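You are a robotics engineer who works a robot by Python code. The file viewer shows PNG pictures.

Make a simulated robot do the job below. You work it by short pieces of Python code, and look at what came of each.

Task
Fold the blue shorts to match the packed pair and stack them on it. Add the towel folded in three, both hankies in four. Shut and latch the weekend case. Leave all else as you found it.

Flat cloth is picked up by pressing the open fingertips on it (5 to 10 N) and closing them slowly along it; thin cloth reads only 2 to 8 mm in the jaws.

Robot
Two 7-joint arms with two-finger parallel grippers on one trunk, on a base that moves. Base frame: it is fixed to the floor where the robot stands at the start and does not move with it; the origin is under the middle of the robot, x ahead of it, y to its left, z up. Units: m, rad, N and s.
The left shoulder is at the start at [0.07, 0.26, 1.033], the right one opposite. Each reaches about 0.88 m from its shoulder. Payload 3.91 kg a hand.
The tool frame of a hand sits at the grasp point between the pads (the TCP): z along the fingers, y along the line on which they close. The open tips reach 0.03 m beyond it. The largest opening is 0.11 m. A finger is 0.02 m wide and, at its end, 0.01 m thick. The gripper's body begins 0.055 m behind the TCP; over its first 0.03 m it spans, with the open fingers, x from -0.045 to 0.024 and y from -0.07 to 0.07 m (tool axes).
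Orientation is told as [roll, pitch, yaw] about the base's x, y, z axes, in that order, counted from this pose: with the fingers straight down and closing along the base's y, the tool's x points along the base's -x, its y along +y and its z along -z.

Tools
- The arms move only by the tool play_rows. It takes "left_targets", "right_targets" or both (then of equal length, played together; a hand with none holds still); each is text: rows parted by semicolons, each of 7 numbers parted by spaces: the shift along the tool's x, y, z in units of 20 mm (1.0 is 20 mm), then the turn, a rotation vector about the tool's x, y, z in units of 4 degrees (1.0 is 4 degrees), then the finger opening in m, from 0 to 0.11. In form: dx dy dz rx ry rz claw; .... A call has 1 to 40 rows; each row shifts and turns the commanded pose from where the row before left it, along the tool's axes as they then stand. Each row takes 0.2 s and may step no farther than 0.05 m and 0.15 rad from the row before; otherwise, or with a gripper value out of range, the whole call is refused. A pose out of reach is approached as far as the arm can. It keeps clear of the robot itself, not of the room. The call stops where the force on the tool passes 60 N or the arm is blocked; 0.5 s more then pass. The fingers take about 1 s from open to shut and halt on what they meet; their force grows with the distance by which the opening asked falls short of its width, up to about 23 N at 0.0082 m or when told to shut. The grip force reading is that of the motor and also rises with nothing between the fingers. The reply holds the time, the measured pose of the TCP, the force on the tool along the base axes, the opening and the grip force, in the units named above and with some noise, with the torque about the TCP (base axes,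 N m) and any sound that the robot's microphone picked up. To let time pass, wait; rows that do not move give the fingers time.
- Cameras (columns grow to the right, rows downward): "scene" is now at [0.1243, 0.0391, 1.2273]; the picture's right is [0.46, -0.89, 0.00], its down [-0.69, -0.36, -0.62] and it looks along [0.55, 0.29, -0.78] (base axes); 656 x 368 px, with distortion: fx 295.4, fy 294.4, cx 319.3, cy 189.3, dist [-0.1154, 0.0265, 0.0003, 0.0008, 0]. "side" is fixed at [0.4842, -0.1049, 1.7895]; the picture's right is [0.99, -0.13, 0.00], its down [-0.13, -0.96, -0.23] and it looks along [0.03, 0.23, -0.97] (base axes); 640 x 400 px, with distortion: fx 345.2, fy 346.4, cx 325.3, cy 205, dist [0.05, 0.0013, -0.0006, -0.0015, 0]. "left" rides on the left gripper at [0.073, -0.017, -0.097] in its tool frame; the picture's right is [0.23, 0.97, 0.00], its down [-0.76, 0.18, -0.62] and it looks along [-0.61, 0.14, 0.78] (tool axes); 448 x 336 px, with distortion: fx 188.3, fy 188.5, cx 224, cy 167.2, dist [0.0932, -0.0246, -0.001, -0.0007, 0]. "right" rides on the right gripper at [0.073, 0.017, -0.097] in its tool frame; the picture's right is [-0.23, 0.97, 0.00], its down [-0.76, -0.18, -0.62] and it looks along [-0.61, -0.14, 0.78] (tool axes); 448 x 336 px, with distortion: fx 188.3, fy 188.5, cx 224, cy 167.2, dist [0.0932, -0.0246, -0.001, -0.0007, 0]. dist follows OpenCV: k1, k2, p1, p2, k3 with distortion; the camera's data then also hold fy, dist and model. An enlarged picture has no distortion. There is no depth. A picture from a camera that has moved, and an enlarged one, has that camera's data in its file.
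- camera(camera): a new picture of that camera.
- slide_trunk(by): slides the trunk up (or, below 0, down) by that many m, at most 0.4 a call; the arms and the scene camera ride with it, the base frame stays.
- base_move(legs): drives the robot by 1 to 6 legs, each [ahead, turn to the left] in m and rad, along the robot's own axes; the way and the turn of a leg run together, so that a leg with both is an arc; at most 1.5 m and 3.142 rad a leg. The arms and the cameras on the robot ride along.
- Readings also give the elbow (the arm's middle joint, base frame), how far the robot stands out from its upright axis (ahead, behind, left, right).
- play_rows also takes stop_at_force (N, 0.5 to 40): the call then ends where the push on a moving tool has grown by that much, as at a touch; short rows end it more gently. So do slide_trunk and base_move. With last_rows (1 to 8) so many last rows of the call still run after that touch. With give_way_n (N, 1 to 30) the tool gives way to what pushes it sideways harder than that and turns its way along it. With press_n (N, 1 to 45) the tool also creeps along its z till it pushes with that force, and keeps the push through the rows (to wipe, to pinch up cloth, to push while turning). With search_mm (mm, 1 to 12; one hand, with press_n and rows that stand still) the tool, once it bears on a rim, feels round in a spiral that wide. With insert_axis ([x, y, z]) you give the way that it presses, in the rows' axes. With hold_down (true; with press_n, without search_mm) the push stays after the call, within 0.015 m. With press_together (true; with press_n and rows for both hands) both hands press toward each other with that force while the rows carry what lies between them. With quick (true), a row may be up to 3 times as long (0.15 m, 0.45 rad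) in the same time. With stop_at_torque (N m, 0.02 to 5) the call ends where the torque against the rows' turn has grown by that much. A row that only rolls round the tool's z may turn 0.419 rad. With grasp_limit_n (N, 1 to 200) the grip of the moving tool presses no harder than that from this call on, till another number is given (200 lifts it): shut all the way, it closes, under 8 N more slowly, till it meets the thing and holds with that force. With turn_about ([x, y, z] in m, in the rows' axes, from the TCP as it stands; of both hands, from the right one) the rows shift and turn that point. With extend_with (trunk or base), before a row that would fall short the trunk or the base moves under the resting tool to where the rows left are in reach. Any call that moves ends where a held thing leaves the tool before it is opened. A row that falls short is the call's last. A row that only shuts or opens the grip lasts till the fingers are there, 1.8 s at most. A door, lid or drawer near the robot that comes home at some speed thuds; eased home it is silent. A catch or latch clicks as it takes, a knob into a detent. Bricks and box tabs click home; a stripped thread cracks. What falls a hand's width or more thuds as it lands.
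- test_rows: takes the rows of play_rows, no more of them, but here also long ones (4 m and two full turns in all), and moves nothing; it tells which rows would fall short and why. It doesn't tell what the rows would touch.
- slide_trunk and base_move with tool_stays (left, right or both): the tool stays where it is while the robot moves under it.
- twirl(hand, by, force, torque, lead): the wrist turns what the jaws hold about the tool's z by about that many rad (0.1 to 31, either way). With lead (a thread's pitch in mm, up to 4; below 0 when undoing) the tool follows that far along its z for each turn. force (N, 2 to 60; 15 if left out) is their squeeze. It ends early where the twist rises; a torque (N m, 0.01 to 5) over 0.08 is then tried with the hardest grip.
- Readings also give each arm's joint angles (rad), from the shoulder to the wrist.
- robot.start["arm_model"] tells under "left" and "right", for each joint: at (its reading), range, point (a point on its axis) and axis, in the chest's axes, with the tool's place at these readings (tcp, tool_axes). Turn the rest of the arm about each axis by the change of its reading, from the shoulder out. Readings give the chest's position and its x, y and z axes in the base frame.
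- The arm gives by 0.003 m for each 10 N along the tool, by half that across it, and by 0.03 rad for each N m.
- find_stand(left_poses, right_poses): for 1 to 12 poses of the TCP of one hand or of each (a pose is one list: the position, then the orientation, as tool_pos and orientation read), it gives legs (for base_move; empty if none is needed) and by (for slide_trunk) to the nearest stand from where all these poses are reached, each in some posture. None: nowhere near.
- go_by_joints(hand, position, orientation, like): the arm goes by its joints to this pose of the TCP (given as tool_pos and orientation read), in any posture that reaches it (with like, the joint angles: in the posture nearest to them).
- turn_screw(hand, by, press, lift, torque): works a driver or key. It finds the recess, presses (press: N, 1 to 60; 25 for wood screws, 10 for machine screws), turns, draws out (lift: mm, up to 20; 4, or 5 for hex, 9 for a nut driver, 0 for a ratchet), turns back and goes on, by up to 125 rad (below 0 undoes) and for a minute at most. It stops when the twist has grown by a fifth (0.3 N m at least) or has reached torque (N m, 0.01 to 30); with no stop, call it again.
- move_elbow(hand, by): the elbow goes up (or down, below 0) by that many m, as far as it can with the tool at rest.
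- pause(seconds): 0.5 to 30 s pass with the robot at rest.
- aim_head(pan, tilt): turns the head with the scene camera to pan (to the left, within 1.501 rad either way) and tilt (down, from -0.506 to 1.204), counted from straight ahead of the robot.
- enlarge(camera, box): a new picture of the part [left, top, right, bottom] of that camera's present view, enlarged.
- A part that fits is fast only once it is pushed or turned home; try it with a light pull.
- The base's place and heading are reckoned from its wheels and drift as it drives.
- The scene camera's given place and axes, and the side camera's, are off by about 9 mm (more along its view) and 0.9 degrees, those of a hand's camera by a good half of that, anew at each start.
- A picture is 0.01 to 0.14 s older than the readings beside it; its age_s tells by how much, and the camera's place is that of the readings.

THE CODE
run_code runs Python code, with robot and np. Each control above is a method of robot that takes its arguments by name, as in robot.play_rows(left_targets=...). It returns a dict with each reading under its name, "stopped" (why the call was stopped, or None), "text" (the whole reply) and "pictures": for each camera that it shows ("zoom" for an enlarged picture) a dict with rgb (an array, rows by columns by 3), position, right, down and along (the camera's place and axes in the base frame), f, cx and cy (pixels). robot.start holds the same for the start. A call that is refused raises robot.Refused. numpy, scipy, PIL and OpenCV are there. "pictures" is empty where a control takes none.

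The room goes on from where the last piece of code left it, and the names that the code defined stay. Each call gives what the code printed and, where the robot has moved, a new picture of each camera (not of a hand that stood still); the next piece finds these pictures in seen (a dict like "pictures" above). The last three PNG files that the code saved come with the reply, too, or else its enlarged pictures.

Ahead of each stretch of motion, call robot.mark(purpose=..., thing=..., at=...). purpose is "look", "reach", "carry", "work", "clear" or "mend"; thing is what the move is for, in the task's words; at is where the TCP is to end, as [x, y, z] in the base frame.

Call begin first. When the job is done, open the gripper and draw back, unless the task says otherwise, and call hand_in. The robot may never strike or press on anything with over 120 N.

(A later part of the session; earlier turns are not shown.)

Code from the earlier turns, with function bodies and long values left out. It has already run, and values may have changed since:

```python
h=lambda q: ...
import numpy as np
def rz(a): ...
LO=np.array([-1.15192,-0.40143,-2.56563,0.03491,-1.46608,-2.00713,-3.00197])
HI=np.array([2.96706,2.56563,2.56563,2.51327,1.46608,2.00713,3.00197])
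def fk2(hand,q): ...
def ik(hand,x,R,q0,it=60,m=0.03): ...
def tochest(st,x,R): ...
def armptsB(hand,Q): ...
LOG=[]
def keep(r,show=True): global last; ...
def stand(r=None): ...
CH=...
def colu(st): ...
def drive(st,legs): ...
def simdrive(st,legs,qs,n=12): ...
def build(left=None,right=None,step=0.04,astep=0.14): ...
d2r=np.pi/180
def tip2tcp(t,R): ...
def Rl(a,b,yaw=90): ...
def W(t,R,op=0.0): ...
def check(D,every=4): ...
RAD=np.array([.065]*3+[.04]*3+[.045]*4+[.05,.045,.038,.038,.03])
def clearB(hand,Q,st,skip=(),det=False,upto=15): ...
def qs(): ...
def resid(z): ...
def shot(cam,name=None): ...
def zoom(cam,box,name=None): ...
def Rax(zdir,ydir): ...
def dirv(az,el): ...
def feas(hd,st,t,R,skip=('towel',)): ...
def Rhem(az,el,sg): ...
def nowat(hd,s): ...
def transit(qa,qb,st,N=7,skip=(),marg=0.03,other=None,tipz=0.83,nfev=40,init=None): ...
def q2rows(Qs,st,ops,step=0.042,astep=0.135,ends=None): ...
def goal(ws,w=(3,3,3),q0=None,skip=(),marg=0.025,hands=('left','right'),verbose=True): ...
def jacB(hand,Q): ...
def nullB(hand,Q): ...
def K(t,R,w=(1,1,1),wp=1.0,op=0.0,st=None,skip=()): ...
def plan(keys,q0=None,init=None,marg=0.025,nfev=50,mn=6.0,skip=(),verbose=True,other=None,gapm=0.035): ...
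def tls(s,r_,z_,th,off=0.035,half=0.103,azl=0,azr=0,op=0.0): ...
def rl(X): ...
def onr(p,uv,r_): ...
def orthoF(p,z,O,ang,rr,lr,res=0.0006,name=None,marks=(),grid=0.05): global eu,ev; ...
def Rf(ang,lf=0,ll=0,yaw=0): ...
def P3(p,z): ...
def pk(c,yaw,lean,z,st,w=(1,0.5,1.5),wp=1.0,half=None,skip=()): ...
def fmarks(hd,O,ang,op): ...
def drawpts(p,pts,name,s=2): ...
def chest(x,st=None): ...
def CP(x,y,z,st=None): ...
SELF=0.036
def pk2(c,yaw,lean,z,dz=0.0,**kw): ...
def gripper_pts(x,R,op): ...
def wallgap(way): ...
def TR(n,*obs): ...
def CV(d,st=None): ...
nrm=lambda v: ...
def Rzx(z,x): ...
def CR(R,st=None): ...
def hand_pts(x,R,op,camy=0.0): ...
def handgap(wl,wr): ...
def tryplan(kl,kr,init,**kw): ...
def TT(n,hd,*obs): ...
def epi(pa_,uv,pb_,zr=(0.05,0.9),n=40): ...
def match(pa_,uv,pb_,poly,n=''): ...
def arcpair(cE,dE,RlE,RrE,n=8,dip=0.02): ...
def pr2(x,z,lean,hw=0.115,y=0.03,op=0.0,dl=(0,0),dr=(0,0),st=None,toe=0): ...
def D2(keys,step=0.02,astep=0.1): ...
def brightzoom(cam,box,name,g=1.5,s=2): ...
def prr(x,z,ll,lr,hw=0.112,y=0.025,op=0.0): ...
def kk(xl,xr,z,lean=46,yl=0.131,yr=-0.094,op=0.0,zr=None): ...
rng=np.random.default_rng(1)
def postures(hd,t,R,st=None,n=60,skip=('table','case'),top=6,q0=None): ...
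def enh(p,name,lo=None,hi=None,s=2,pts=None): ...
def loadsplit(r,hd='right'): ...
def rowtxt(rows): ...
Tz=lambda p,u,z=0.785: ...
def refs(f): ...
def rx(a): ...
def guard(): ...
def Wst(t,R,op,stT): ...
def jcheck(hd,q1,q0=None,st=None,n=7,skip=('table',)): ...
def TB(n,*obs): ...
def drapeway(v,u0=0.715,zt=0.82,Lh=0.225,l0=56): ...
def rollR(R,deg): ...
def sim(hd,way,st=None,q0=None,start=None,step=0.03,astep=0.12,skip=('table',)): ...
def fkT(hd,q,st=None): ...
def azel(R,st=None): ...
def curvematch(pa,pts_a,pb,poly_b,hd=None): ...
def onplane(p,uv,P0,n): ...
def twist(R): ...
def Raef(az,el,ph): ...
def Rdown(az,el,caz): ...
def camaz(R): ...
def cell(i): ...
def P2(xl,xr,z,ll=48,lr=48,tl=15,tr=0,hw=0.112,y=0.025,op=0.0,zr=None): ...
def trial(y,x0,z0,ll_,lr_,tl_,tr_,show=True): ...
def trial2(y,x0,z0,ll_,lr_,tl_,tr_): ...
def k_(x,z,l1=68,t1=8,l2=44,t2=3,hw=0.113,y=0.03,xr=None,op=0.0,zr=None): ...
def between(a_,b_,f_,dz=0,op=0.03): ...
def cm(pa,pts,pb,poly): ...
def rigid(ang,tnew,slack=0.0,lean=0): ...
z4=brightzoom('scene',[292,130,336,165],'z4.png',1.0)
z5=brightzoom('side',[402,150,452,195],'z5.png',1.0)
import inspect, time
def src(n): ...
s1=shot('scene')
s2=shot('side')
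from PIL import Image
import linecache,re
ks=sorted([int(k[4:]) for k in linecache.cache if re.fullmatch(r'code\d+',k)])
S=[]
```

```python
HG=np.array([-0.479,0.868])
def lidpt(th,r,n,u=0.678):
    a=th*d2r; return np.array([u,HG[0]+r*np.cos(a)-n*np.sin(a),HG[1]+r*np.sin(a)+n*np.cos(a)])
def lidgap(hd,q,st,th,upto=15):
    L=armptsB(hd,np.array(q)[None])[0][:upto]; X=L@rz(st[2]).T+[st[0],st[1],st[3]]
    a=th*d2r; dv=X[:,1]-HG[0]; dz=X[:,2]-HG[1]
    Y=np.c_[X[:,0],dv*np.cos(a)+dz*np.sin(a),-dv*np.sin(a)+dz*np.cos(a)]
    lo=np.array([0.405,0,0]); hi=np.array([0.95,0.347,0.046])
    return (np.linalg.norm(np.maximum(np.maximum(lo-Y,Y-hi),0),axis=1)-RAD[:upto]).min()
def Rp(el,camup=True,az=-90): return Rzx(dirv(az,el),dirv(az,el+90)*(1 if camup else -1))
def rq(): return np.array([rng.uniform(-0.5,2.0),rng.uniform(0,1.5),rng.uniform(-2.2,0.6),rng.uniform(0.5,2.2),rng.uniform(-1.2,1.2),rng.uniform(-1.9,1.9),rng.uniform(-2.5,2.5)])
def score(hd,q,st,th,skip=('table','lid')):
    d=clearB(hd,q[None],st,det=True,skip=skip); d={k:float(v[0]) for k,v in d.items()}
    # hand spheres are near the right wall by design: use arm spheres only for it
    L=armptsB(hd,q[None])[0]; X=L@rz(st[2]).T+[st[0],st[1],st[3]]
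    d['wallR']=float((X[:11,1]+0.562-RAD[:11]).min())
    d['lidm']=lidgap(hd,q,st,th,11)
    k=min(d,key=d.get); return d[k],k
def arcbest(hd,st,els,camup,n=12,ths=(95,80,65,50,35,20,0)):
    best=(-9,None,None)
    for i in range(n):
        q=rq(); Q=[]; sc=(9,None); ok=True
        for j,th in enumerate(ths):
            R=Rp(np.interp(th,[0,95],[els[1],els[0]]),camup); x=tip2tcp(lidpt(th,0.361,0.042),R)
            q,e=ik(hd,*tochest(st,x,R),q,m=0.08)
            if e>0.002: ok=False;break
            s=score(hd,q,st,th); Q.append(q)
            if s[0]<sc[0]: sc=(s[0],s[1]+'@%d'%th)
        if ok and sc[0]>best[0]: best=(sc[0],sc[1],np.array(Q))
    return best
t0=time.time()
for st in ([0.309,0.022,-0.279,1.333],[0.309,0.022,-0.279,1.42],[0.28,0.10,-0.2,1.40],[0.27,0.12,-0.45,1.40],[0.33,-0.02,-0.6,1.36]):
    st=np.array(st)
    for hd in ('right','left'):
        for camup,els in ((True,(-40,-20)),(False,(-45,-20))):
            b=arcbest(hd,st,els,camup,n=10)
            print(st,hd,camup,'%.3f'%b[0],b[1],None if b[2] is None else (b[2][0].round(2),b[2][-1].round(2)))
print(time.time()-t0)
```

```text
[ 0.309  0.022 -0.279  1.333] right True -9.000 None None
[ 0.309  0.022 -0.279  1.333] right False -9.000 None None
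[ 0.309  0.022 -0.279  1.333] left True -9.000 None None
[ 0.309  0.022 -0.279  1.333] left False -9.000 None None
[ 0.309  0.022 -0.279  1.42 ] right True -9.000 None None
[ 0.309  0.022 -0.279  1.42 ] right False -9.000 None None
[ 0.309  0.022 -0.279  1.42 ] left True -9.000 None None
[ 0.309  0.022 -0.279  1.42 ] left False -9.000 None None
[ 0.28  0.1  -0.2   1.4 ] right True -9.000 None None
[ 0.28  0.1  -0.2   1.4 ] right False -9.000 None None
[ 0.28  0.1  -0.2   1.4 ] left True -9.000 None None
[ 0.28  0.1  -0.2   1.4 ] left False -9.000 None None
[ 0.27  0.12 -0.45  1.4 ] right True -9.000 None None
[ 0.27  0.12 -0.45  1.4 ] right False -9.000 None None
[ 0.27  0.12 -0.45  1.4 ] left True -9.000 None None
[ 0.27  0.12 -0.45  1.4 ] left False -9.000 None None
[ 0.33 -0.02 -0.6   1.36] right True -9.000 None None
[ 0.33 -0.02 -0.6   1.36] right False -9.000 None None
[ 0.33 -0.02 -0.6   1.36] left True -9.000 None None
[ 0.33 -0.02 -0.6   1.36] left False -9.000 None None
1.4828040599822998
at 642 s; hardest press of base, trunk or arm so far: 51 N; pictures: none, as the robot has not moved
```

```python
for hd in ('left','right'):
    p,R,P,A=fk2(hd,np.zeros(7)); print(hd,p.round(3)); print(np.array(P).round(3)); print(np.array(A).round(2)); print(R.round(2))
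st=np.array([0.309,0.022,-0.279,1.40])
for th,el in ((95,-40),(95,-20),(95,0),(50,-30),(0,-20),(0,-50)):
    for hd in ('right','left'):
        for cu in (True,False):
            R=Rp(el,cu); x=tip2tcp(lidpt(th,0.361,0.042),R); bb=(9,None)
            for i in range(25):
                q,e=ik(hd,*tochest(st,x,R),rq(),m=0.05)
                if e<bb[0]: bb=(e,q)
            print(th,el,hd,cu,'%.3f'%bb[0],bb[1].round(2))
```

```text
left [ 0.07   0.26  -0.878]
[[ 0.07   0.26   0.   ]
 [ 0.07   0.26   0.   ]
 [ 0.07   0.26   0.   ]
 [ 0.101  0.26  -0.378]
 [ 0.07   0.26  -0.61 ]
 [ 0.07   0.26  -0.688]
 [ 0.07   0.26  -0.688]]
[[ 0. -1.  0.]
 [ 1.  0.  0.]
 [ 0.  0.  1.]
 [-0. -1. -0.]
 [ 1.  0.  0.]
 [-0. -1. -0.]
 [ 0.  0.  1.]]
[[-1.  0.  0.]
 [ 0.  1.  0.]
 [ 0.  0. -1.]]
right [ 0.07  -0.26  -0.878]
[[ 0.07  -0.26   0.   ]
 [ 0.07  -0.26   0.   ]
 [ 0.07  -0.26   0.   ]
 [ 0.101 -0.26  -0.378]
 [ 0.07  -0.26  -0.61 ]
 [ 0.07  -0.26  -0.688]
 [ 0.07  -0.26  -0.688]]
[[ 0. -1.  0.]
 [-1. -0. -0.]
 [-0. -0. -1.]
 [-0. -1. -0.]
 [-1. -0. -0.]
 [-0. -1. -0.]
 [-0. -0. -1.]]
[[-1.  0.  0.]
 [ 0.  1.  0.]
 [ 0.  0. -1.]]
95 -40 right True 0.036 [ 2.22  0.42 -2.52  2.04 -1.42 -0.11  1.08]
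95 -40 right False 0.036 [ 2.22  0.42 -2.52  2.04 -1.42 -0.11 -2.06]
95 -40 left True 0.139 [ 1.34 -0.35 -1.14  1.1  -0.87 -0.46 -1.8 ]
95 -40 left False 0.133 [ 1.82 -0.35 -2.06  1.22 -0.28  0.25  2.18]
95 -20 right True 0.021 [ 0.6  -0.35  0.13  2.05  1.42 -0.15  2.02]
95 -20 right False 0.021 [ 0.6  -0.35  0.13  2.05  1.42 -0.15 -1.12]
95 -20 left True 0.072 [ 1.12 -0.35 -1.14  1.03 -0.57 -0.27 -2.18]
95 -20 left False 0.072 [ 1.12 -0.35 -1.13  1.05 -0.57 -0.3   0.95]
95 0 right True 0.000 [ 0.42 -0.3  -0.    1.97  1.27  0.07  2.28]
95 0 right False 0.000 [ 0.42 -0.21 -0.11  1.96  1.4   0.03 -0.84]
95 0 left True 0.050 [ 1.32 -0.35 -1.98  1.02  0.43 -0.06 -1.58]
95 0 left False 0.050 [ 1.32 -0.35 -1.98  1.02  0.43 -0.06  1.57]
50 -30 right True 0.038 [ 2.09 -0.35 -2.36  2.04 -1.42  0.35  1.73]
50 -30 right False 0.038 [ 2.09 -0.35 -2.36  2.04 -1.42  0.35 -1.41]
50 -30 left True 0.000 [ 2.01 -0.2  -2.51  1.99  0.4  -0.56 -1.11]
50 -30 left False 0.000 [ 1.15  0.15 -1.33  1.98 -0.75 -0.61  1.54]
0 -20 right True 0.089 [ 0.58 -0.35 -1.63  0.68  0.1  -1.96 -0.72]
0 -20 right False 0.086 [ 0.59 -0.35 -1.47  0.66 -0.32 -1.96  2.77]
0 -20 left True 0.000 [ 0.15  0.41 -0.8   1.68 -0.57 -0.08 -2.84]
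0 -20 left False 0.000 [ 0.36  0.53 -1.21  1.7  -0.23 -0.03  0.48]
0 -50 right True 0.063 [ 1.37 -0.35 -2.27  1.45 -1.42 -0.11  1.61]
0 -50 right False 0.063 [ 1.37 -0.35 -2.27  1.45 -1.42 -0.11 -1.53]
0 -50 left True 0.000 [ 0.43  0.35 -0.97  1.84 -0.95 -0.72 -2.3 ]
0 -50 left False 0.000 [ 0.36  0.3  -0.84  1.84 -1.03 -0.75  0.79]
at 642 s; hardest press of base, trunk or arm so far: 51 N; pictures: none, as the robot has not moved
```

```python
t0=time.time(); RES=[]
for a in (-1.0,-0.8,-0.6,-0.4,-0.2,0.0):
  for v in (-0.1,0.0,0.1,0.2,0.3):
    for u in (0.2,0.26,0.32):
      for z in (1.33,):
        st=np.array([u,v,a,z])
        if colu(st)>0.315: continue
        for hd in ('left','right'):
            b=arcbest(hd,st,(-10,-20),True,n=5,ths=(95,70,45,20,0))
            if b[0]>0.0: RES.append((b[0],hd,st,b[1],b[2]))
print(time.time()-t0)
RES.sort(key=lambda r:-r[0])
for r in RES[:40]: print('%.3f'%r[0],r[1],r[2],r[3],r[4][0].round(2),r[4][-1].round(2))
```

```text
5.191263437271118
0.102 left [ 0.26  0.   -0.6   1.33] case@0 [ 1.08 -0.03 -0.97  1.43 -0.43 -0.51 -2.12] [-0.03  0.83 -0.68  2.05 -0.26 -0.1  -2.57]
0.102 left [ 0.2   0.2  -1.    1.33] case@0 [ 1.24  0.03 -0.73  0.75 -0.36 -0.24 -2.38] [-0.04  0.7  -0.43  1.9  -0.21 -0.23 -2.52]
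0.102 left [ 0.26  0.1  -0.6   1.33] case@0 [ 1.2  -0.32 -0.9   0.84 -0.35 -0.28 -2.33] [ 0.14  0.57 -0.71  1.92 -0.38 -0.26 -2.6 ]
0.102 left [ 0.32  0.   -0.4   1.33] case@0 [ 1.26 -0.26 -1.33  1.3  -0.25 -0.43 -1.91] [ 0.4   0.77 -1.33  2.05 -0.03 -0.2  -2.55]
0.102 left [ 0.2   0.1  -1.    1.33] case@0 [ 1.05  0.29 -0.72  1.38 -0.45 -0.5  -2.17] [-0.35  0.86 -0.31  2.03 -0.08 -0.09 -2.51]
0.102 left [ 0.2   0.   -0.8   1.33] case@0 [ 1.    0.23 -0.74  1.55 -0.55 -0.53 -2.13] [-0.34  0.9  -0.3   2.01 -0.25  0.04 -2.54]
0.102 left [ 0.2   0.   -0.6   1.33] case@0 [ 1.14  0.01 -0.95  1.29 -0.46 -0.36 -2.13] [ 0.13  0.89 -0.75  1.92 -0.26  0.02 -2.48]
0.102 left [ 0.26  0.   -0.4   1.33] case@0 [ 1.21 -0.25 -1.15  1.16 -0.36 -0.31 -2.07] [ 0.37  0.75 -1.09  1.93 -0.24 -0.09 -2.49]
0.102 left [ 0.2   0.1  -0.6   1.33] case@0 [ 1.31 -0.32 -0.9   0.58 -0.39 -0.07 -2.33] [ 0.27  0.62 -0.73  1.8  -0.41 -0.13 -2.52]
0.102 left [ 0.32 -0.1  -0.2   1.33] case@0 [ 1.24 -0.23 -1.38  1.54 -0.3  -0.44 -1.85] [ 0.53  0.86 -1.42  2.02 -0.15  0.01 -2.52]
0.102 left [ 0.2  -0.1  -0.4   1.33] case@0 [ 1.02 -0.06 -0.82  1.44 -0.65 -0.39 -2.18] [ 0.11  0.8  -0.51  1.83 -0.66  0.16 -2.59]
0.102 left [ 0.26 -0.1  -0.4   1.33] case@0 [ 1.3   0.06 -1.38  1.63 -0.27 -0.43 -1.78] [ 0.52  1.04 -1.47  2.    0.06  0.1  -2.45]
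0.102 left [ 0.2  -0.1  -0.6   1.33] case@0 [ 0.9   0.11 -0.62  1.68 -0.76 -0.55 -2.14] [-0.3   0.78 -0.06  1.93 -0.7   0.17 -2.64]
0.102 left [ 0.26 -0.1  -0.2   1.33] case@0 [ 1.15 -0.23 -1.17  1.39 -0.46 -0.32 -2.03] [ 0.45  0.79 -1.1   1.87 -0.42  0.11 -2.51]
0.102 left [ 0.2   0.   -0.4   1.33] case@0 [ 1.44 -0.2  -1.52  0.99 -0.16 -0.05 -1.72] [ 0.86  0.79 -1.73  1.79  0.13  0.05 -2.25]
0.102 left [ 0.2  -0.1  -0.2   1.33] case@0 [ 1.64 -0.21 -1.93  1.22  0.14 -0.05 -1.37] [ 1.24  0.66 -2.34  1.7   0.47  0.23 -2.07]
0.099 left [ 0.2   0.1  -0.8   1.33] cam@70 [ 1.79 -0.01 -2.37  1.09  0.27 -0.25 -0.94] [ 1.15  0.83 -2.48  1.9   0.91 -0.23 -2.12]
0.056 left [ 0.26  0.1  -0.8   1.33] self@70 [ 0.89 -0.32 -0.24  1.19 -0.48 -0.69 -2.9 ] [-0.22  0.16  0.18  2.02 -1.   -0.34 -2.81]
at 642 s; hardest press of base, trunk or arm so far: 51 N; pictures: none, as the robot has not moved
```

```python
stL=drive(stand(),[(0.245,-0.32)]); print(stL,colu(stL))
print('pat, left')
for lu,lv,yaw in ((20,-10,0),(25,-20,0),(15,-20,10),(25,-25,-20),(20,-15,180)):
    R=Rl(lu,lv,yaw); print(lu,lv,yaw,R[:,0].round(2),R[:,2].round(2)); postures('left',(0.84,-0.315,0.815),R,stL,n=25,top=2)
print('pat, right')
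for lu,lv,yaw in ((30,0,0),(40,0,0)):
    R=Rl(lu,lv,yaw); print(lu,lv,yaw,R[:,0].round(2),R[:,2].round(2)); postures('right',(0.84,-0.315,0.815),R,stL,n=25,top=2)
print('latches')
for u,az in ((0.529,-90),(0.829,-90),(0.829,-75)):
    for el,cu in ((-40,False),(-25,True)):
        print(u,az,el,cu); postures('left',(u,-0.08,0.812),Rp(el,cu,az),stL,n=25,top=2)
print('steady')
for lu,lv,yaw in ((0,0,0),(10,0,0),(0,0,90)):
    R=Rl(lu,lv,yaw); print(lu,lv,yaw,R[:,0].round(2)); postures('right',(0.66,-0.25,0.915),R,stL,n=25,top=3,skip=('table','case','lid'))
```

```text
[ 0.261  -0.0051 -0.5994  1.3332] 0.28049940219795355
pat, left
20 -10 0 [-0.94 -0.03 -0.34] [ 0.34 -0.17 -0.92]
   [ 1.35 -0.08 -2.25  0.95 -0.79 -0.2  -2.95] lid 0.114 cam 0.121 self 0.127
   [ 1.1   0.04 -1.53  0.87 -0.97 -0.66  2.78] lid 0.114 self 0.124 cam 0.128
25 -20 0 [-0.91 -0.07 -0.41] [ 0.41 -0.33 -0.85]
   [ 1.34  0.04 -2.24  1.17 -0.61 -0.48 -2.95] cam 0.125 lid 0.134 self 0.139
   [ 0.88  0.2  -1.27  1.16 -0.66 -0.92  2.43] self 0.123 cam 0.125 lid 0.134
15 -20 10 [-0.96 -0.21 -0.19] [ 0.25 -0.34 -0.91]
   [ 1.06  0.19 -1.5   1.05 -0.81 -0.56  2.91] cam 0.127 lid 0.137 self 0.137
   [ 0.91  0.18 -1.16  1.04 -0.84 -0.75  2.63] self 0.125 cam 0.127 lid 0.137
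25 -25 -20 [-0.82  0.22 -0.52] [ 0.41 -0.41 -0.82]
   [ 0.98  0.25 -1.52  1.22 -0.56 -0.79  2.27] cam 0.124 self 0.138 lid 0.141
   [ 0.8   0.24 -1.2   1.23 -0.51 -0.9   1.92] cam 0.116 self 0.123 lid 0.141
20 -15 180 [0.94 0.04 0.34] [ 0.34 -0.25 -0.91]
   [ 1.2   0.09 -1.83  1.02 -0.83 -0.49 -0.13] cam 0.093 lid 0.123 self 0.135
   [ 0.99  0.13 -1.33  1.   -0.88 -0.79 -0.54] cam 0.077 lid 0.123 self 0.125
pat, right
30 0 0 [-0.87  0.   -0.5 ] [ 0.5   0.   -0.87]
   [ 0.81 -0.11 -0.91  0.79 -0.56 -0.78  0.86] self 0.080 lid 0.081 cam 0.091
   [ 0.91 -0.09 -1.16  0.77 -0.64 -0.64  1.14] lid 0.068 self 0.093 cam 0.103
40 0 0 [-0.77  0.   -0.64] [ 0.64  0.   -0.77]
   [ 0.73 -0.02 -1.01  0.97 -0.37 -0.69  0.83] lid 0.067 self 0.078 cam 0.094
   [ 0.61 -0.09 -0.74  0.98 -0.29 -0.77  0.49] self 0.056 cam 0.083 lid 0.094
latches
0.529 -90 -40 False
   [ 0.25  0.81 -1.67  2.12  0.43 -0.55  0.36] cam 0.093 self 0.146 rail 0.279
   [ 0.    0.8  -1.3   2.12  0.21 -0.54  0.31] cam 0.093 self 0.146 rail 0.264
0.529 -90 -25 True
   [ 0.64  0.61 -2.51  1.92  1.15 -0.25 -2.64] cam 0.120 self 0.170 wallB 0.299
   [ 0.46  0.74 -2.16  1.94  0.88 -0.18 -2.71] cam 0.119 self 0.186 rail 0.312
0.829 -90 -40 False
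   [ 0.71  0.95 -1.49  1.57 -0.18  0.07  0.88] cam 0.116 wallB 0.153 self 0.221
   [ 0.44  0.9  -1.    1.55 -0.45  0.03  0.72] cam 0.116 wallB 0.153 self 0.212
0.829 -90 -25 True
   [ 1.05  0.75 -2.52  1.33  0.85  0.19 -1.82] cam 0.114 wallB 0.153 self 0.207
   [ 0.14  0.66 -0.36  1.35 -0.77  0.23 -2.84] cam 0.107 wallB 0.153 self 0.178
0.829 -75 -40 False
   [ 1.21  0.79 -2.51  1.68  0.54 -0.28  1.34] cam 0.113 wallB 0.175 self 0.215
   [ 0.71  0.96 -1.61  1.7   0.06 -0.21  1.04] cam 0.112 wallB 0.175 self 0.222
0.829 -75 -25 True
   [ 1.01  0.76 -2.51  1.49  0.93 -0.13 -1.86] cam 0.115 wallB 0.181 self 0.205
   [ 0.73  0.9  -1.92  1.54  0.58  0.01 -2.08] cam 0.115 wallB 0.181 self 0.214
steady
0 0 0 [-1.  0.  0.]
   [ 1.36 -0.07 -1.71  1.41 -1.42 -0.18  2.45] wallR 0.110 cam 0.119 self 0.130
   [ 1.8  -0.3  -2.47  1.57 -0.61  0.22  2.84] cam 0.106 self 0.114 wallR 0.179
10 0 0 [-0.98  0.   -0.17]
   [ 1.36  0.02 -1.73  1.62 -1.32 -0.37  2.55] wallR 0.082 cam 0.124 self 0.138
   [ 0.32 -0.22 -0.58  1.74 -0.01 -1.95  0.03] cam -0.011 self -0.004 wallR 0.242
   [ 0.36 -0.17 -0.69  1.74  0.22 -1.96 -0.08] cam -0.013 self 0.008 wallR 0.239
0 0 90 [-0. -1.  0.]
   [ 1.38 -0.07 -1.74  1.42 -1.39 -0.16  0.89] cam 0.108 wallR 0.110 self 0.130
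at 642 s; hardest press of base, trunk or arm so far: 51 N; pictures: none, as the robot has not moved
```

```python
def sweepgap(hd,q,st): return min(lidgap(hd,q,st,th) for th in range(0,96,5))
def elbT(hd,q,st): return (armptsB(hd,np.array(q)[None])[0]@rz(st[2]).T+[st[0],st[1],st[3]])[5]
print('steady')
for t in ((0.56,-0.26,0.915),(0.62,-0.26,0.915)):
  for lu,lv,yaw in ((35,0,90),(45,0,90),(45,10,90),(40,0,45)):
    R=Rl(lu,lv,yaw); print(t,lu,lv,yaw,R[:,0].round(2)); o=postures('right',t,R,stL,n=30,top=3,skip=('table','case','lid'))
print('park')
for t,lu,lv in (((0.35,-0.28,0.95),45,0),((0.35,-0.30,0.97),55,0),((0.35,-0.33,0.95),45,-10)):
    R=Rl(lu,lv,90); print(t,lu,lv); o=postures('right',t,R,stL,n=40,top=0,skip=('table',))
    for c,q,s in o[:4]: print('   ',q.round(2),s,'sweep %.3f'%sweepgap('right',q,stL),elbT('right',q,stL).round(2))
```

```text
steady
(0.56, -0.26, 0.915) 35 0 90 [-0. -1. -0.]
   [ 1.61 -0.06 -2.46  2.26 -0.71 -1.1   1.44] wallR 0.093 cam 0.097 self 0.114
   [ 0.11  0.27 -0.99  2.26  0.57 -1.54 -1.68] cam 0.071 self 0.086 wallR 0.175
   [-0.07  0.11 -0.67  2.26  0.12 -1.53 -1.6 ] self 0.064 cam 0.068 wallR 0.200
(0.56, -0.26, 0.915) 45 0 90 [-0. -1. -0.]
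   [ 1.45 -0.23 -2.52  2.27 -1.42 -1.39  2.23] self 0.091 cam 0.110 wallR 0.153
   [-0.01  0.34 -0.88  2.28  0.22 -1.26 -1.42] cam 0.073 self 0.087 wallR 0.177
   [ 0.16  0.44 -1.12  2.27  0.39 -1.26 -1.33] cam 0.070 self 0.090 wallR 0.119
(0.56, -0.26, 0.915) 45 10 90 [ 0.06 -0.99 -0.16]
   [ 0.25  0.52 -0.88  2.26 -0.67 -1.05 -0.32] cam 0.058 wallR 0.073 self 0.120
   [ 0.12  0.41 -0.64  2.26 -0.88 -1.06 -0.35] cam 0.057 self 0.120 wallR 0.123
   [ 0.    0.21 -0.36  2.25 -1.18 -1.07 -0.39] cam 0.057 self 0.089 wallR 0.165
(0.56, -0.26, 0.915) 40 0 45 [-0.54 -0.71 -0.45]
   [ 0.14  0.3  -1.14  2.27  0.96 -1.4  -1.15] cam 0.053 self 0.075 wallR 0.165
   [ 0.27  0.32 -1.33  2.27  1.22 -1.41 -1.23] cam 0.052 self 0.073 wallR 0.138
   [ 1.47  0.09 -2.34  2.27 -0.75 -1.25  2.04] wallR 0.050 self 0.106 cam 0.111
(0.62, -0.26, 0.915) 35 0 90 [-0. -1. -0.]
   [ 0.37  0.13 -1.22  2.05  1.42 -1.59 -2.29] self 0.061 cam 0.089 wallR 0.173
   [ 0.2   0.09 -0.98  2.08  0.9  -1.54 -2.05] self 0.053 cam 0.087 wallR 0.200
   [ 0.14  0.07 -0.87  2.09  0.66 -1.53 -1.93] self 0.051 cam 0.082 wallR 0.200
(0.62, -0.26, 0.915) 45 0 90 [-0. -1. -0.]
   [ 1.56  0.01 -2.52  2.13 -0.21 -1.18  0.92] wallR 0.068 cam 0.074 self 0.145
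   [ 0.08  0.21 -0.75  2.13 -0.16 -1.27 -1.17] cam 0.063 self 0.082 wallR 0.193
   [ 0.33  0.38 -1.02  2.13 -0.28 -1.25 -0.7 ] cam 0.049 wallR 0.100 self 0.115
(0.62, -0.26, 0.915) 45 10 90 [ 0.06 -0.99 -0.16]
   [ 0.37  0.41 -0.87  2.1  -0.76 -1.02 -0.26] cam 0.059 wallR 0.082 self 0.124
   [ 0.19  0.24 -0.56  2.09 -0.97 -1.07 -0.41] cam 0.057 self 0.091 wallR 0.154
   [ 0.04 -0.06 -0.18  2.07 -1.28 -1.15 -0.61] self 0.035 cam 0.054 wallR 0.171
(0.62, -0.26, 0.915) 40 0 45 [-0.54 -0.71 -0.45]
   [ 0.59  0.31 -1.05  2.08 -1.26 -1.25  1.12] wallR 0.074 cam 0.074 self 0.116
   [ 0.38  0.2  -0.74  2.08 -1.35 -1.31  0.87] cam 0.058 self 0.083 wallR 0.136
   [ 0.19  0.06 -0.48  2.08 -1.31 -1.37  0.51] cam 0.044 self 0.053 wallR 0.192
park
(0.35, -0.28, 0.95) 45 0
(0.35, -0.3, 0.97) 55 0
(0.35, -0.33, 0.95) 45 -10
at 642 s; hardest press of base, trunk or arm so far: 51 N; pictures: none, as the robot has not moved
```

```python
qr0=qs()['right']; st0=stand()
N=60000
Q=np.c_[rng.uniform(-1.0,2.0,N),rng.uniform(-0.2,1.2,N),rng.uniform(-2.4,0.8,N),rng.uniform(1.0,2.4,N),rng.uniform(-1.2,1.2,N),rng.uniform(-1.6,0.5,N),np.full(N,0.7)]
def batch(hd,Q,st):
    d=clearB(hd,Q,st,det=True,skip=('lid',)); c=np.min(list(d.values()),axis=0)
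    X=armptsB(hd,Q)@rz(st[2]).T+[st[0],st[1],st[3]]
    rr=np.hypot(X[...,1]-HG[0],X[...,2]-HG[1]); g=np.hypot(np.maximum(0.405-X[...,0],0),np.maximum(rr-0.352,0))-RAD[:X.shape[1]]
    return c,g.min(1),X
c,g,X=batch('right',Q,stL)
ok=(c>0.055)&(g>0.05); print(ok.sum())
Qk=Q[ok]; Xk=X[ok]
qsA=np.array([0.19,0.24,-0.56,2.09,-0.97,-1.07,-0.41]); qsB=np.array([1.38,-0.07,-1.74,1.42,-1.39,-0.16,0.89]); qsC=np.array([1.56,0.01,-2.52,2.13,-0.21,-1.18,0.92])
w=np.array([1,1,1,0.8,0.4,0.4,0.0])
for nm,qs_ in (('A',qsA),('B',qsB),('C',qsC)):
    cost=np.linalg.norm((Qk-qr0)*w,axis=1)+np.linalg.norm((Qk-qs_)*w,axis=1)
    print(nm,'direct %.2f'%np.linalg.norm((qs_-qr0)*w))
    for i in np.argsort(cost)[:6]:
        t,R=fkT('right',Qk[i],stL); print('  %.2f'%cost[i],Qk[i].round(2),'tip',t.round(2),'z',R[:,2].round(2),'elb',Xk[i,5].round(2))
```

```text
5584
A direct 1.93
  2.39 [ 0.37  0.47 -1.81  1.74 -1.08 -0.89  0.7 ] tip [ 0.18 -0.18  0.66] z [-0.31  0.12 -0.94] elb [ 0.19 -0.45  1.  ]
  2.51 [ 1.5   0.06 -1.35  1.64 -0.38 -1.16  0.7 ] tip [ 0.9  -0.28  1.33] z [ 0.98 -0.19 -0.11] elb [ 0.49 -0.47  1.31]
  2.51 [ 1.56  0.   -1.48  1.97 -0.87 -0.72  0.7 ] tip [ 0.76 -0.09  1.19] z [ 0.77  0.38 -0.51] elb [ 0.5  -0.45  1.33]
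  2.52 [ 0.01  0.74 -1.11  1.8  -1.18 -0.46  0.7 ] tip [ 0.16 -0.19  0.71] z [-0.27  0.57 -0.78] elb [ 0.05 -0.46  1.03]
  2.52 [-0.03  0.59 -1.36  1.79 -0.55 -1.04  0.7 ] tip [ 0.22 -0.16  0.65] z [-0.07  0.19 -0.98] elb [ 0.06 -0.41  1.  ]
  2.56 [ 1.63  0.05 -1.51  1.84 -0.6  -0.73  0.7 ] tip [ 0.83 -0.13  1.25] z [ 0.88  0.33 -0.35] elb [ 0.49 -0.46  1.36]
B direct 0.93
  1.42 [ 1.63  0.05 -1.51  1.84 -0.6  -0.73  0.7 ] tip [ 0.83 -0.13  1.25] z [ 0.88  0.33 -0.35] elb [ 0.49 -0.46  1.36]
  1.44 [ 1.63  0.01 -1.49  1.52 -0.69 -0.9   0.7 ] tip [ 0.91 -0.26  1.27] z [ 0.95 -0.09 -0.31] elb [ 0.5  -0.45  1.36]
  1.46 [ 1.54 -0.12 -1.73  1.92 -0.32 -0.68  0.7 ] tip [0.74 0.02 1.16] z [ 0.69  0.61 -0.39] elb [ 0.52 -0.41  1.32]
  1.46 [ 1.75  0.04 -1.57  1.56 -0.84 -1.05  0.7 ] tip [ 0.9  -0.32  1.31] z [ 0.94 -0.28 -0.21] elb [ 0.49 -0.46  1.4 ]
  1.46 [ 1.56  0.   -1.48  1.97 -0.87 -0.72  0.7 ] tip [ 0.76 -0.09  1.19] z [ 0.77  0.38 -0.51] elb [ 0.5  -0.45  1.33]
  1.49 [ 1.77 -0.04 -1.71  1.86 -0.69 -0.98  0.7 ] tip [ 0.83 -0.16  1.24] z [ 0.95  0.1  -0.3 ] elb [ 0.5  -0.43  1.41]
C direct 0.85
  1.42 [ 1.78  0.03 -1.99  2.01  0.22 -0.81  0.7 ] tip [ 0.78 -0.08  1.25] z [ 0.86  0.48 -0.15] elb [ 0.49 -0.46  1.4 ]
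  1.52 [ 1.81  0.04 -2.04  2.02  0.3  -0.36  0.7 ] tip [ 0.71 -0.02  1.24] z [ 0.56  0.8  -0.19] elb [ 0.49 -0.46  1.41]
  1.53 [ 1.74 -0.13 -2.02  2.26  0.04 -0.65  0.7 ] tip [0.59 0.04 1.15] z [ 0.44  0.79 -0.43] elb [ 0.52 -0.4   1.38]
  1.53 [ 1.64 -0.08 -1.8   2.01 -0.33 -1.23  0.7 ] tip [ 0.78 -0.09  1.21] z [ 0.96  0.2  -0.21] elb [ 0.52 -0.42  1.35]
  1.54 [ 1.75 -0.12 -2.    1.9   0.2  -0.73  0.7 ] tip [ 0.77 -0.01  1.22] z [ 0.79  0.59 -0.19] elb [ 0.52 -0.41  1.39]
  1.54 [ 1.67 -0.12 -2.14  2.36  0.54 -1.13  0.7 ] tip [ 0.63 -0.01  1.18] z [ 0.77  0.58 -0.28] elb [ 0.52 -0.41  1.35]
at 642 s; hardest press of base, trunk or arm so far: 51 N; pictures: none, as the robot has not moved
```

```python
stL=drive(stand(),[(0.195,-0.42)]); print(stL,colu(stL))
b=arcbest('left',stL,(-10,-20),False,n=12); print(b[0],b[1]); print(b[2].round(2))
print('pat'); 
for lu,lv,yaw in ((25,-15,180),(30,-20,180),(25,-20,165)):
    R=Rl(lu,lv,yaw); print(lu,lv,yaw,R[:,1].round(2)); postures('left',(0.84,-0.315,0.815),R,stL,n=25,top=2)
print('latches')
for u,az in ((0.529,-90),(0.829,-90),(0.829,-80)):
    for el,cu in ((-40,False),):
        print(u,az,el,cu); postures('left',(u,-0.08,0.812),Rp(el,cu,az),stL,n=25,top=2)
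print('steady')
for t in ((0.58,-0.26,0.915),(0.64,-0.26,0.915)):
  for lu,lv,yaw in ((45,10,90),(45,10,45),(45,0,0),(50,10,0)):
    R=Rl(lu,lv,yaw); print(t,lu,lv,yaw,R[:,0].round(2)); o=postures('right',t,R,stL,n=30,top=3,skip=('table','case','lid'))
print('park')
for t,lu,lv,yaw in (((0.35,-0.28,0.92),45,10,90),((0.35,-0.30,0.92),35,10,90),((0.35,-0.30,0.93),25,10,90)):
    R=Rl(lu,lv,yaw); print(t,lu,lv); o=postures('right',t,R,stL,n=40,top=0,skip=('table',))
    for c,q,s in o[:4]: print('   ',q.round(2),s,'sweep %.3f'%sweepgap('right',q,stL),elbT('right',q,stL).round(2))
```

```text
[ 0.2111  0.0077 -0.6994  1.3332] 0.24304483025837442
0.10658648475567159 case@0
[[ 1.11  0.13 -0.95  1.42 -0.43 -0.44  1.06]
 [ 1.04  0.34 -0.88  1.79 -0.6  -0.56  1.25]
 [ 0.95  0.55 -0.82  2.08 -0.68 -0.58  1.39]
 [ 0.77  0.76 -0.77  2.27 -0.62 -0.53  1.36]
 [ 0.47  0.94 -0.71  2.33 -0.43 -0.41  1.16]
 [ 0.17  1.03 -0.68  2.26 -0.22 -0.24  0.9 ]
 [-0.01  0.96 -0.73  1.98 -0.11 -0.    0.65]]
pat
25 -15 180 [-0.06 -0.97  0.25]
   [ 1.37  0.08 -2.32  1.03 -0.64 -0.3   0.22] cam 0.103 lid 0.122 self 0.145
   [ 1.19  0.2  -1.8   0.99 -0.78 -0.55 -0.2 ] cam 0.089 lid 0.122 self 0.147
30 -20 180 [-0.09 -0.94  0.33]
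   [ 1.41  0.04 -2.52  1.13 -0.5  -0.42  0.39] cam 0.099 lid 0.131 self 0.144
   [ 1.23  0.22 -2.01  1.11 -0.61 -0.62 -0.06] cam 0.086 lid 0.131 self 0.151
25 -20 165 [-0.31 -0.93  0.21]
   [ 1.42  0.07 -2.51  1.12 -0.46 -0.31  0.1 ] cam 0.102 lid 0.135 self 0.147
   [ 1.32  0.18 -2.2   1.1  -0.57 -0.42 -0.16] cam 0.097 lid 0.135 self 0.153
latches
0.529 -90 -40 False
   [ 0.28  0.9  -1.63  2.1   0.42 -0.5   0.48] cam 0.097 self 0.165 rail 0.275
   [ 0.48  0.88 -1.94  2.1   0.59 -0.51  0.52] cam 0.097 self 0.165 rail 0.298
0.829 -90 -40 False
   [ 0.5   0.98 -1.1   1.46 -0.35  0.15  0.79] cam 0.117 wallB 0.153 self 0.224
   [ 0.66  1.01 -1.39  1.46 -0.19  0.17  0.9 ] cam 0.117 wallB 0.153 self 0.228
0.829 -80 -40 False
   [ 1.19  0.9  -2.44  1.54  0.48 -0.08  1.36] cam 0.115 wallB 0.167 self 0.226
   [ 0.77  1.03 -1.68  1.56  0.07 -0.02  1.1 ] cam 0.115 wallB 0.167 self 0.231
steady
(0.58, -0.26, 0.915) 45 10 90 [ 0.06 -0.99 -0.16]
   [ 0.43  0.31 -0.87  1.98 -0.84 -0.96 -0.29] cam 0.064 self 0.107 wallR 0.112
   [ 0.6   0.4  -1.13  1.99 -0.69 -0.92 -0.16] wallR 0.064 cam 0.067 self 0.131
   [ 0.31  0.21 -0.67  1.97 -0.97 -1.   -0.4 ] cam 0.061 self 0.084 wallR 0.157
(0.58, -0.26, 0.915) 45 10 45 [-0.45 -0.65 -0.61]
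   [ 0.46  0.33 -0.91  1.98 -0.82 -0.95  0.51] cam 0.074 wallR 0.104 self 0.111
   [ 0.2   0.06 -0.44  1.96 -1.11 -1.07  0.24] self 0.054 cam 0.061 wallR 0.170
   [ 0.7   0.43 -1.27  1.99 -0.61 -0.9   0.69] wallR 0.042 cam 0.081 self 0.142
(0.58, -0.26, 0.915) 45 0 0 [-0.71  0.   -0.71]
   [ 0.47  0.31 -1.06  2.02 -0.56 -1.18  1.12] cam 0.082 self 0.108 wallR 0.108
   [ 0.33  0.25 -0.88  2.02 -0.55 -1.2   0.91] cam 0.073 self 0.088 wallR 0.152
   [ 0.66  0.37 -1.29  2.02 -0.54 -1.15  1.35] wallR 0.063 cam 0.092 self 0.129
(0.58, -0.26, 0.915) 50 10 0 [-0.64  0.07 -0.76]
   [ 0.53  0.43 -1.16  2.   -0.43 -0.88  1.17] wallR 0.069 cam 0.095 self 0.133
   [ 0.1   0.07 -0.44  1.98 -0.87 -1.    0.76] self 0.057 cam 0.078 wallR 0.184
   [ 0.68  0.47 -1.37  2.01 -0.31 -0.87  1.27] wallR 0.038 cam 0.099 self 0.147
(0.64, -0.26, 0.915) 45 10 90 [ 0.06 -0.99 -0.16]
   [ 0.5   0.19 -0.85  1.78 -0.81 -0.93 -0.39] cam 0.066 self 0.088 wallR 0.130
   [ 1.57  0.01 -2.49  1.82  0.05 -0.7   0.69] wallR 0.061 cam 0.091 self 0.145
   [ 0.76  0.31 -1.26  1.8  -0.63 -0.83 -0.11] wallR 0.059 cam 0.073 self 0.128
(0.64, -0.26, 0.915) 45 10 45 [-0.45 -0.65 -0.61]
   [ 0.55  0.22 -0.93  1.79 -0.78 -0.91  0.46] cam 0.075 self 0.097 wallR 0.113
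   [ 0.75  0.3  -1.23  1.8  -0.64 -0.83  0.66] wallR 0.062 cam 0.084 self 0.127
   [ 0.35  0.06 -0.6   1.78 -0.9  -1.02  0.18] self 0.054 cam 0.063 wallR 0.173
(0.64, -0.26, 0.915) 45 0 0 [-0.71  0.   -0.71]
   [ 0.53  0.19 -1.01  1.83 -0.56 -1.13  1.05] cam 0.082 self 0.088 wallR 0.128
   [ 0.8   0.26 -1.36  1.83 -0.57 -1.05  1.45] wallR 0.066 cam 0.099 self 0.124
   [ 0.38  0.11 -0.84  1.83 -0.5  -1.17  0.78] self 0.063 cam 0.069 wallR 0.176
(0.64, -0.26, 0.915) 50 10 0 [-0.64  0.07 -0.76]
   [ 0.44  0.22 -0.88  1.81 -0.59 -0.88  1.  ] self 0.090 cam 0.091 wallR 0.133
   [ 0.65  0.32 -1.2   1.82 -0.45 -0.82  1.22] wallR 0.074 cam 0.099 self 0.121
   [ 0.93  0.36 -1.6   1.83 -0.27 -0.78  1.48] wallR 0.026 cam 0.107 self 0.147
park
(0.35, -0.28, 0.92) 45 10
(0.35, -0.3, 0.92) 35 10
(0.35, -0.3, 0.93) 25 10
at 642 s; hardest press of base, trunk or arm so far: 51 N; pictures: none, as the robot has not moved
```

```python
N=150000
Q=np.c_[rng.uniform(-0.9,0.6,N),rng.uniform(0.0,0.9,N),rng.uniform(-1.4,0.6,N),rng.uniform(1.4,2.42,N),rng.uniform(-1.0,1.0,N),rng.uniform(-1.5,0.6,N),np.full(N,0.7)]
c,g,X=batch('right',Q,stL)
ok=(c>0.055)&(g>0.055)&(X[:,11,1]<-0.2)&(X[:,11,2]>0.86); print(ok.sum())
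Qk=Q[ok]; Xk=X[ok]
qsA=np.array([0.46,0.33,-0.91,1.98,-0.82,-0.95,0.51])
cost=np.linalg.norm((Qk-qr0)*w,axis=1)+np.linalg.norm((Qk-qsA)*w,axis=1); n=0
for i in np.argsort(cost)[:400]:
    t,R=fkT('right',Qk[i],stL)
    if t[0]>0.365 or t[1]>-0.15: continue
    print('  %.2f'%cost[i],Qk[i].round(2),'tip',t.round(2),'z',R[:,2].round(2),'elb',Xk[i,5].round(2),'c %.3f'%c[ok][i]); n+=1
    if n>14: break
```

```text
9581
  1.94 [ 0.24  0.65 -1.35  2.12 -0.85 -1.01  0.7 ] tip [ 0.26 -0.18  0.75] z [ 0.2   0.25 -0.95] elb [ 0.03 -0.44  1.02] c 0.072
  2.00 [ 0.27  0.74 -1.25  2.16 -0.59 -1.35  0.7 ] tip [ 0.31 -0.34  0.78] z [ 0.3  -0.21 -0.93] elb [ 0.01 -0.47  1.05] c 0.056
  2.07 [ 0.22  0.73 -1.09  2.24 -0.92 -1.21  0.7 ] tip [ 0.32 -0.31  0.8 ] z [ 0.36 -0.06 -0.93] elb [ 0.01 -0.47  1.04] c 0.064
  2.08 [ 0.22  0.79 -1.36  1.98 -0.47 -1.24  0.7 ] tip [ 0.23 -0.34  0.71] z [ 0.11 -0.18 -0.98] elb [-0.01 -0.47  1.05] c 0.060
  2.09 [ 0.2   0.76 -1.06  1.85 -0.76 -1.29  0.7 ] tip [ 0.25 -0.44  0.71] z [ 0.04 -0.34 -0.94] elb [-0.   -0.47  1.05] c 0.057
  2.13 [ 0.18  0.77 -1.32  1.94 -0.82 -0.35  0.7 ] tip [ 0.2  -0.15  0.74] z [ 0.09  0.65 -0.75] elb [-0.01 -0.46  1.05] c 0.068
  2.13 [ 0.09  0.69 -1.22  1.98 -0.95 -0.87  0.7 ] tip [ 0.19 -0.19  0.71] z [ 0.02  0.31 -0.95] elb [-0.01 -0.43  1.02] c 0.083
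  2.14 [ 0.2   0.79 -1.13  2.24 -0.56 -1.08  0.7 ] tip [ 0.34 -0.3   0.81] z [ 0.45  0.02 -0.89] elb [-0.01 -0.47  1.05] c 0.059
  2.14 [ 0.18  0.72 -1.12  2.31 -0.85 -1.08  0.7 ] tip [ 0.31 -0.24  0.82] z [ 0.4   0.15 -0.9 ] elb [ 0.   -0.46  1.04] c 0.072
  2.14 [ 0.12  0.73 -1.35  2.05 -0.98 -0.88  0.7 ] tip [ 0.14 -0.17  0.72] z [-0.06  0.34 -0.94] elb [-0.02 -0.44  1.03] c 0.082
  2.14 [ 0.08  0.67 -1.23  2.06 -0.59 -0.89  0.7 ] tip [ 0.28 -0.17  0.74] z [ 0.29  0.32 -0.9 ] elb [-0.01 -0.42  1.02] c 0.062
  2.16 [ 0.2   0.74 -1.16  2.37 -0.88 -0.78  0.7 ] tip [ 0.29 -0.16  0.86] z [ 0.37  0.47 -0.8 ] elb [-0.   -0.46  1.04] c 0.068
  2.17 [ 0.09  0.69 -1.31  2.12 -0.96 -1.21  0.7 ] tip [ 0.19 -0.2   0.73] z [ 0.06  0.09 -0.99] elb [-0.01 -0.43  1.02] c 0.064
  2.20 [ 0.19  0.79 -1.39  2.34 -0.67 -1.24  0.7 ] tip [ 0.23 -0.22  0.8 ] z [ 0.27  0.11 -0.96] elb [-0.02 -0.47  1.05] c 0.063
  2.20 [ 0.16  0.78 -1.25  2.33 -0.89 -0.96  0.7 ] tip [ 0.24 -0.18  0.81] z [ 0.26  0.34 -0.91] elb [-0.02 -0.46  1.05] c 0.071
at 642 s; hardest press of base, trunk or arm so far: 51 N; pictures: none, as the robot has not moved
```

```python
from scipy.optimize import minimize
def costp(x):
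    q=np.r_[x,0.7]; t,R=fkT('right',q,stL); c,g,X=batch('right',q[None],stL)
    return 200*np.sum((t-[0.345,-0.28,0.93])**2)+300*max(0,0.07-c[0])**2+300*max(0,0.06-g[0])**2+0.01*(np.sum(((q-qr0)*w)**2)+np.sum(((q-qsA)*w)**2))+0.3*(R[1,2]-0.1)**2
res=minimize(costp,[0.1,0.62,-0.85,2.38,-0.8,-0.95],bounds=[(-0.9,1),(0,1),(-2,0.6),(1.4,2.42),(-1.2,1.2),(-1.5,0.5)])
qp=np.r_[res.x,0.7]; t,R=fkT('right',qp,stL); print(qp.round(2),t.round(3),R.round(2),batch('right',qp[None],stL)[:2],elbT('right',qp,stL).round(2))
jcheck('right',qp,n=11,skip=())
simdrive(stand(),[(0.195,-0.42)],{'left':qs()['left'],'right':qp},n=6)
```

```text
[-0.01  0.96 -1.43  2.42  0.64 -0.48  0.7 ] [ 0.345 -0.28   0.93 ] [[-0.44  0.18  0.88]
 [ 0.48  0.87  0.06]
 [-0.76  0.45 -0.47]] (array([0.0697]), array([0.1064])) [-0.09 -0.46  1.09]
r [ 0.54  -0.269  0.916] case 0.062 lid 0.078
r [ 0.497 -0.218  0.877] case 0.034 wallR 0.081
r [ 0.456 -0.17   0.855] case 0.031 wallR 0.077
r [ 0.418 -0.128  0.846] case 0.045 wallR 0.075
r [ 0.386 -0.096  0.847] case 0.047 wallR 0.074
r [ 0.359 -0.073  0.856] case 0.063 wallR 0.074
r [ 0.337 -0.06   0.87 ] wallR 0.075 case 0.085
r [ 0.32  -0.058  0.886] wallR 0.076 cam 0.095
r [ 0.306 -0.066  0.902] wallR 0.077 cam 0.097
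r [ 0.293 -0.084  0.917] wallR 0.078 self 0.092
r [ 0.28  -0.109  0.93 ] wallR 0.079 self 0.090
[ 0.04  0.1  -0.28  1.33] col0.019 l [0.51 0.21 1.01] wallL 0.033 r [ 0.26 -0.12  0.94] wallR 0.079
[ 0.08  0.09 -0.36  1.33] col0.067 l [0.56 0.16 1.01] wallL 0.067 r [ 0.27 -0.15  0.94] wallR 0.076
[ 0.11  0.07 -0.45  1.33] col0.113 l [0.6  0.1  1.01] wallL 0.106 r [ 0.29 -0.18  0.94] wallR 0.073
[ 0.15  0.05 -0.53  1.33] col0.158 l [0.63 0.04 1.01] cam 0.117 r [ 0.3  -0.21  0.94] wallR 0.071
[ 0.18  0.03 -0.62  1.33] col0.202 l [ 0.66 -0.02  1.01] cam 0.117 r [ 0.31 -0.25  0.94] wallR 0.07
[ 0.21  0.01 -0.7   1.33] col0.243 l [ 0.69 -0.09  1.01] cam 0.117 r [ 0.32 -0.28  0.94] wallR 0.07
at 642 s; hardest press of base, trunk or arm so far: 51 N; pictures: none, as the robot has not moved
```

```python
qp=np.array([0.02,0.88,-1.28,2.40,0.2,-0.55,0.7]); t,R=fkT('right',qp,stL); print('park',t.round(3),R[:,2].round(2),batch('right',qp[None],stL)[:2],elbT('right',qp,stL).round(2))
qm=np.array([0.95,0.86,-1.72,2.30,-0.2,-0.72,0.7])
def bez(a,b,c,f): return (1-f)**2*a+2*f*(1-f)*b+f*f*c
Qb=[bez(qr0,qm,qp,f) for f in np.linspace(0,1,13)]
d=clearB('right',np.array(Qb),stand(),det=True)
for i,q in enumerate(Qb):
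    t,R=fkT('right',q); ks=sorted(d,key=lambda k:d[k][i])[:2]; print(q.round(2),t.round(3),R[:,2].round(2),*['%s %.3f'%(k,d[k][i]) for k in ks])
way=[W(*fkT('right',q),0.018) for q in Qb[1:]]
print(wallgap(way))
D=build(right=way,step=0.045,astep=0.14); check(D,2)
```

```text
park [ 0.367 -0.216  0.928] [ 0.82  0.29 -0.49] (array([0.0748]), array([0.08])) [-0.07 -0.45  1.07]
[ 1.39  0.61 -2.02  1.91 -0.69 -0.96  0.72] [ 0.54  -0.269  0.916] [ 0.64 -0.16 -0.76] case 0.062 lid 0.078
[ 1.31  0.65 -1.97  1.97 -0.61 -0.92  0.72] [ 0.512 -0.233  0.9  ] [ 0.61 -0.04 -0.79] case 0.053 wallR 0.077
[ 1.23  0.69 -1.91  2.03 -0.53 -0.88  0.72] [ 0.484 -0.198  0.891] [ 0.58  0.08 -0.81] case 0.050 wallR 0.071
[ 1.14  0.72 -1.86  2.08 -0.45 -0.84  0.71] [ 0.457 -0.165  0.887] [ 0.56  0.2  -0.81] case 0.058 wallR 0.066
[ 1.04  0.75 -1.8   2.14 -0.37 -0.81  0.71] [ 0.431 -0.134  0.887] [ 0.54  0.3  -0.79] wallR 0.063 case 0.072
[ 0.94  0.78 -1.74  2.18 -0.3  -0.77  0.71] [ 0.407 -0.108  0.891] [ 0.53  0.39 -0.75] wallR 0.061 case 0.086
[ 0.83  0.8  -1.68  2.23 -0.22 -0.74  0.71] [ 0.384 -0.085  0.898] [ 0.52  0.47 -0.71] wallR 0.061 cam 0.089
[ 0.71  0.82 -1.62  2.27 -0.15 -0.7   0.7 ] [ 0.363 -0.066  0.905] [ 0.52  0.54 -0.66] wallR 0.063 cam 0.091
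[ 0.59  0.84 -1.56  2.3  -0.08 -0.67  0.7 ] [ 0.344 -0.053  0.913] [ 0.53  0.58 -0.61] wallR 0.066 cam 0.092
[ 0.45  0.86 -1.49  2.33 -0.01 -0.64  0.7 ] [ 0.326 -0.043  0.92 ] [ 0.55  0.61 -0.57] wallR 0.071 cam 0.094
[ 0.32  0.87 -1.42  2.36  0.06 -0.61  0.7 ] [ 0.309 -0.039  0.926] [ 0.57  0.62 -0.53] wallR 0.077 self 0.087
[ 0.17  0.88 -1.35  2.38  0.13 -0.58  0.7 ] [ 0.292 -0.038  0.929] [ 0.6   0.62 -0.5 ] self 0.079 wallR 0.085
[ 0.02  0.88 -1.28  2.4   0.2  -0.55  0.7 ] [ 0.274 -0.042  0.928] [ 0.63  0.6  -0.49] self 0.075 wallR 0.093
{'caseL': np.float64(0.007), 'caseF': np.float64(0.403), 'caseR': np.float64(0.179), 'caseN': np.float64(0.007), 'lidrim': np.float64(0.163)}
22 every row is in reach
r 0 [ 0.507 -0.248  0.931] e0.000 [ 1.36  0.62 -2.01  1.94 -0.64 -0.94  0.73] elb [ 0.28 -0.45  1.25] case 0.057 cam 0.080
r 2 [ 0.48  -0.216  0.92 ] e0.000 [ 1.31  0.65 -2.    2.   -0.54 -0.9   0.74] elb [ 0.27 -0.45  1.24] case 0.051 wallR 0.076
r 4 [ 0.454 -0.186  0.913] e0.000 [ 1.25  0.68 -1.98  2.06 -0.44 -0.86  0.75] elb [ 0.26 -0.46  1.22] case 0.053 wallR 0.071
r 6 [ 0.428 -0.157  0.911] e0.000 [ 1.19  0.71 -1.97  2.11 -0.33 -0.82  0.75] elb [ 0.24 -0.46  1.21] case 0.064 wallR 0.066
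r 8 [ 0.403 -0.131  0.912] e0.000 [ 1.11  0.74 -1.96  2.16 -0.22 -0.79  0.74] elb [ 0.23 -0.47  1.19] wallR 0.063 case 0.081
r 10 [ 0.38  -0.109  0.916] e0.000 [ 1.04  0.76 -1.94  2.21 -0.11 -0.75  0.73] elb [ 0.21 -0.47  1.17] wallR 0.060 case 0.088
r 12 [ 0.358 -0.091  0.922] e0.000 [ 0.95  0.78 -1.93  2.25 -0.   -0.72  0.72] elb [ 0.19 -0.47  1.16] wallR 0.059 cam 0.091
r 14 [ 0.338 -0.076  0.928] e0.000 [ 0.87  0.81 -1.91  2.28  0.11 -0.69  0.71] elb [ 0.17 -0.47  1.14] wallR 0.059 cam 0.092
r 16 [ 0.319 -0.066  0.935] e0.000 [ 0.77  0.82 -1.9   2.32  0.22 -0.66  0.7 ] elb [ 0.14 -0.47  1.13] wallR 0.060 cam 0.093
r 18 [ 0.301 -0.06   0.94 ] e0.000 [ 0.68  0.84 -1.89  2.35  0.33 -0.62  0.69] elb [ 0.12 -0.47  1.11] wallR 0.062 self 0.093
r 20 [ 0.274 -0.057  0.944] e0.000 [ 0.52  0.86 -1.88  2.38  0.49 -0.57  0.67] elb [ 0.08 -0.46  1.1 ] wallR 0.067 self 0.079
r 21 [ 0.255 -0.06   0.943] e0.000 [ 0.42  0.88 -1.87  2.4   0.6  -0.54  0.66] elb [ 0.06 -0.46  1.09] wallR 0.071 self 0.075
gap 0.332
at 642 s; hardest press of base, trunk or arm so far: 51 N; pictures: scene, side
```

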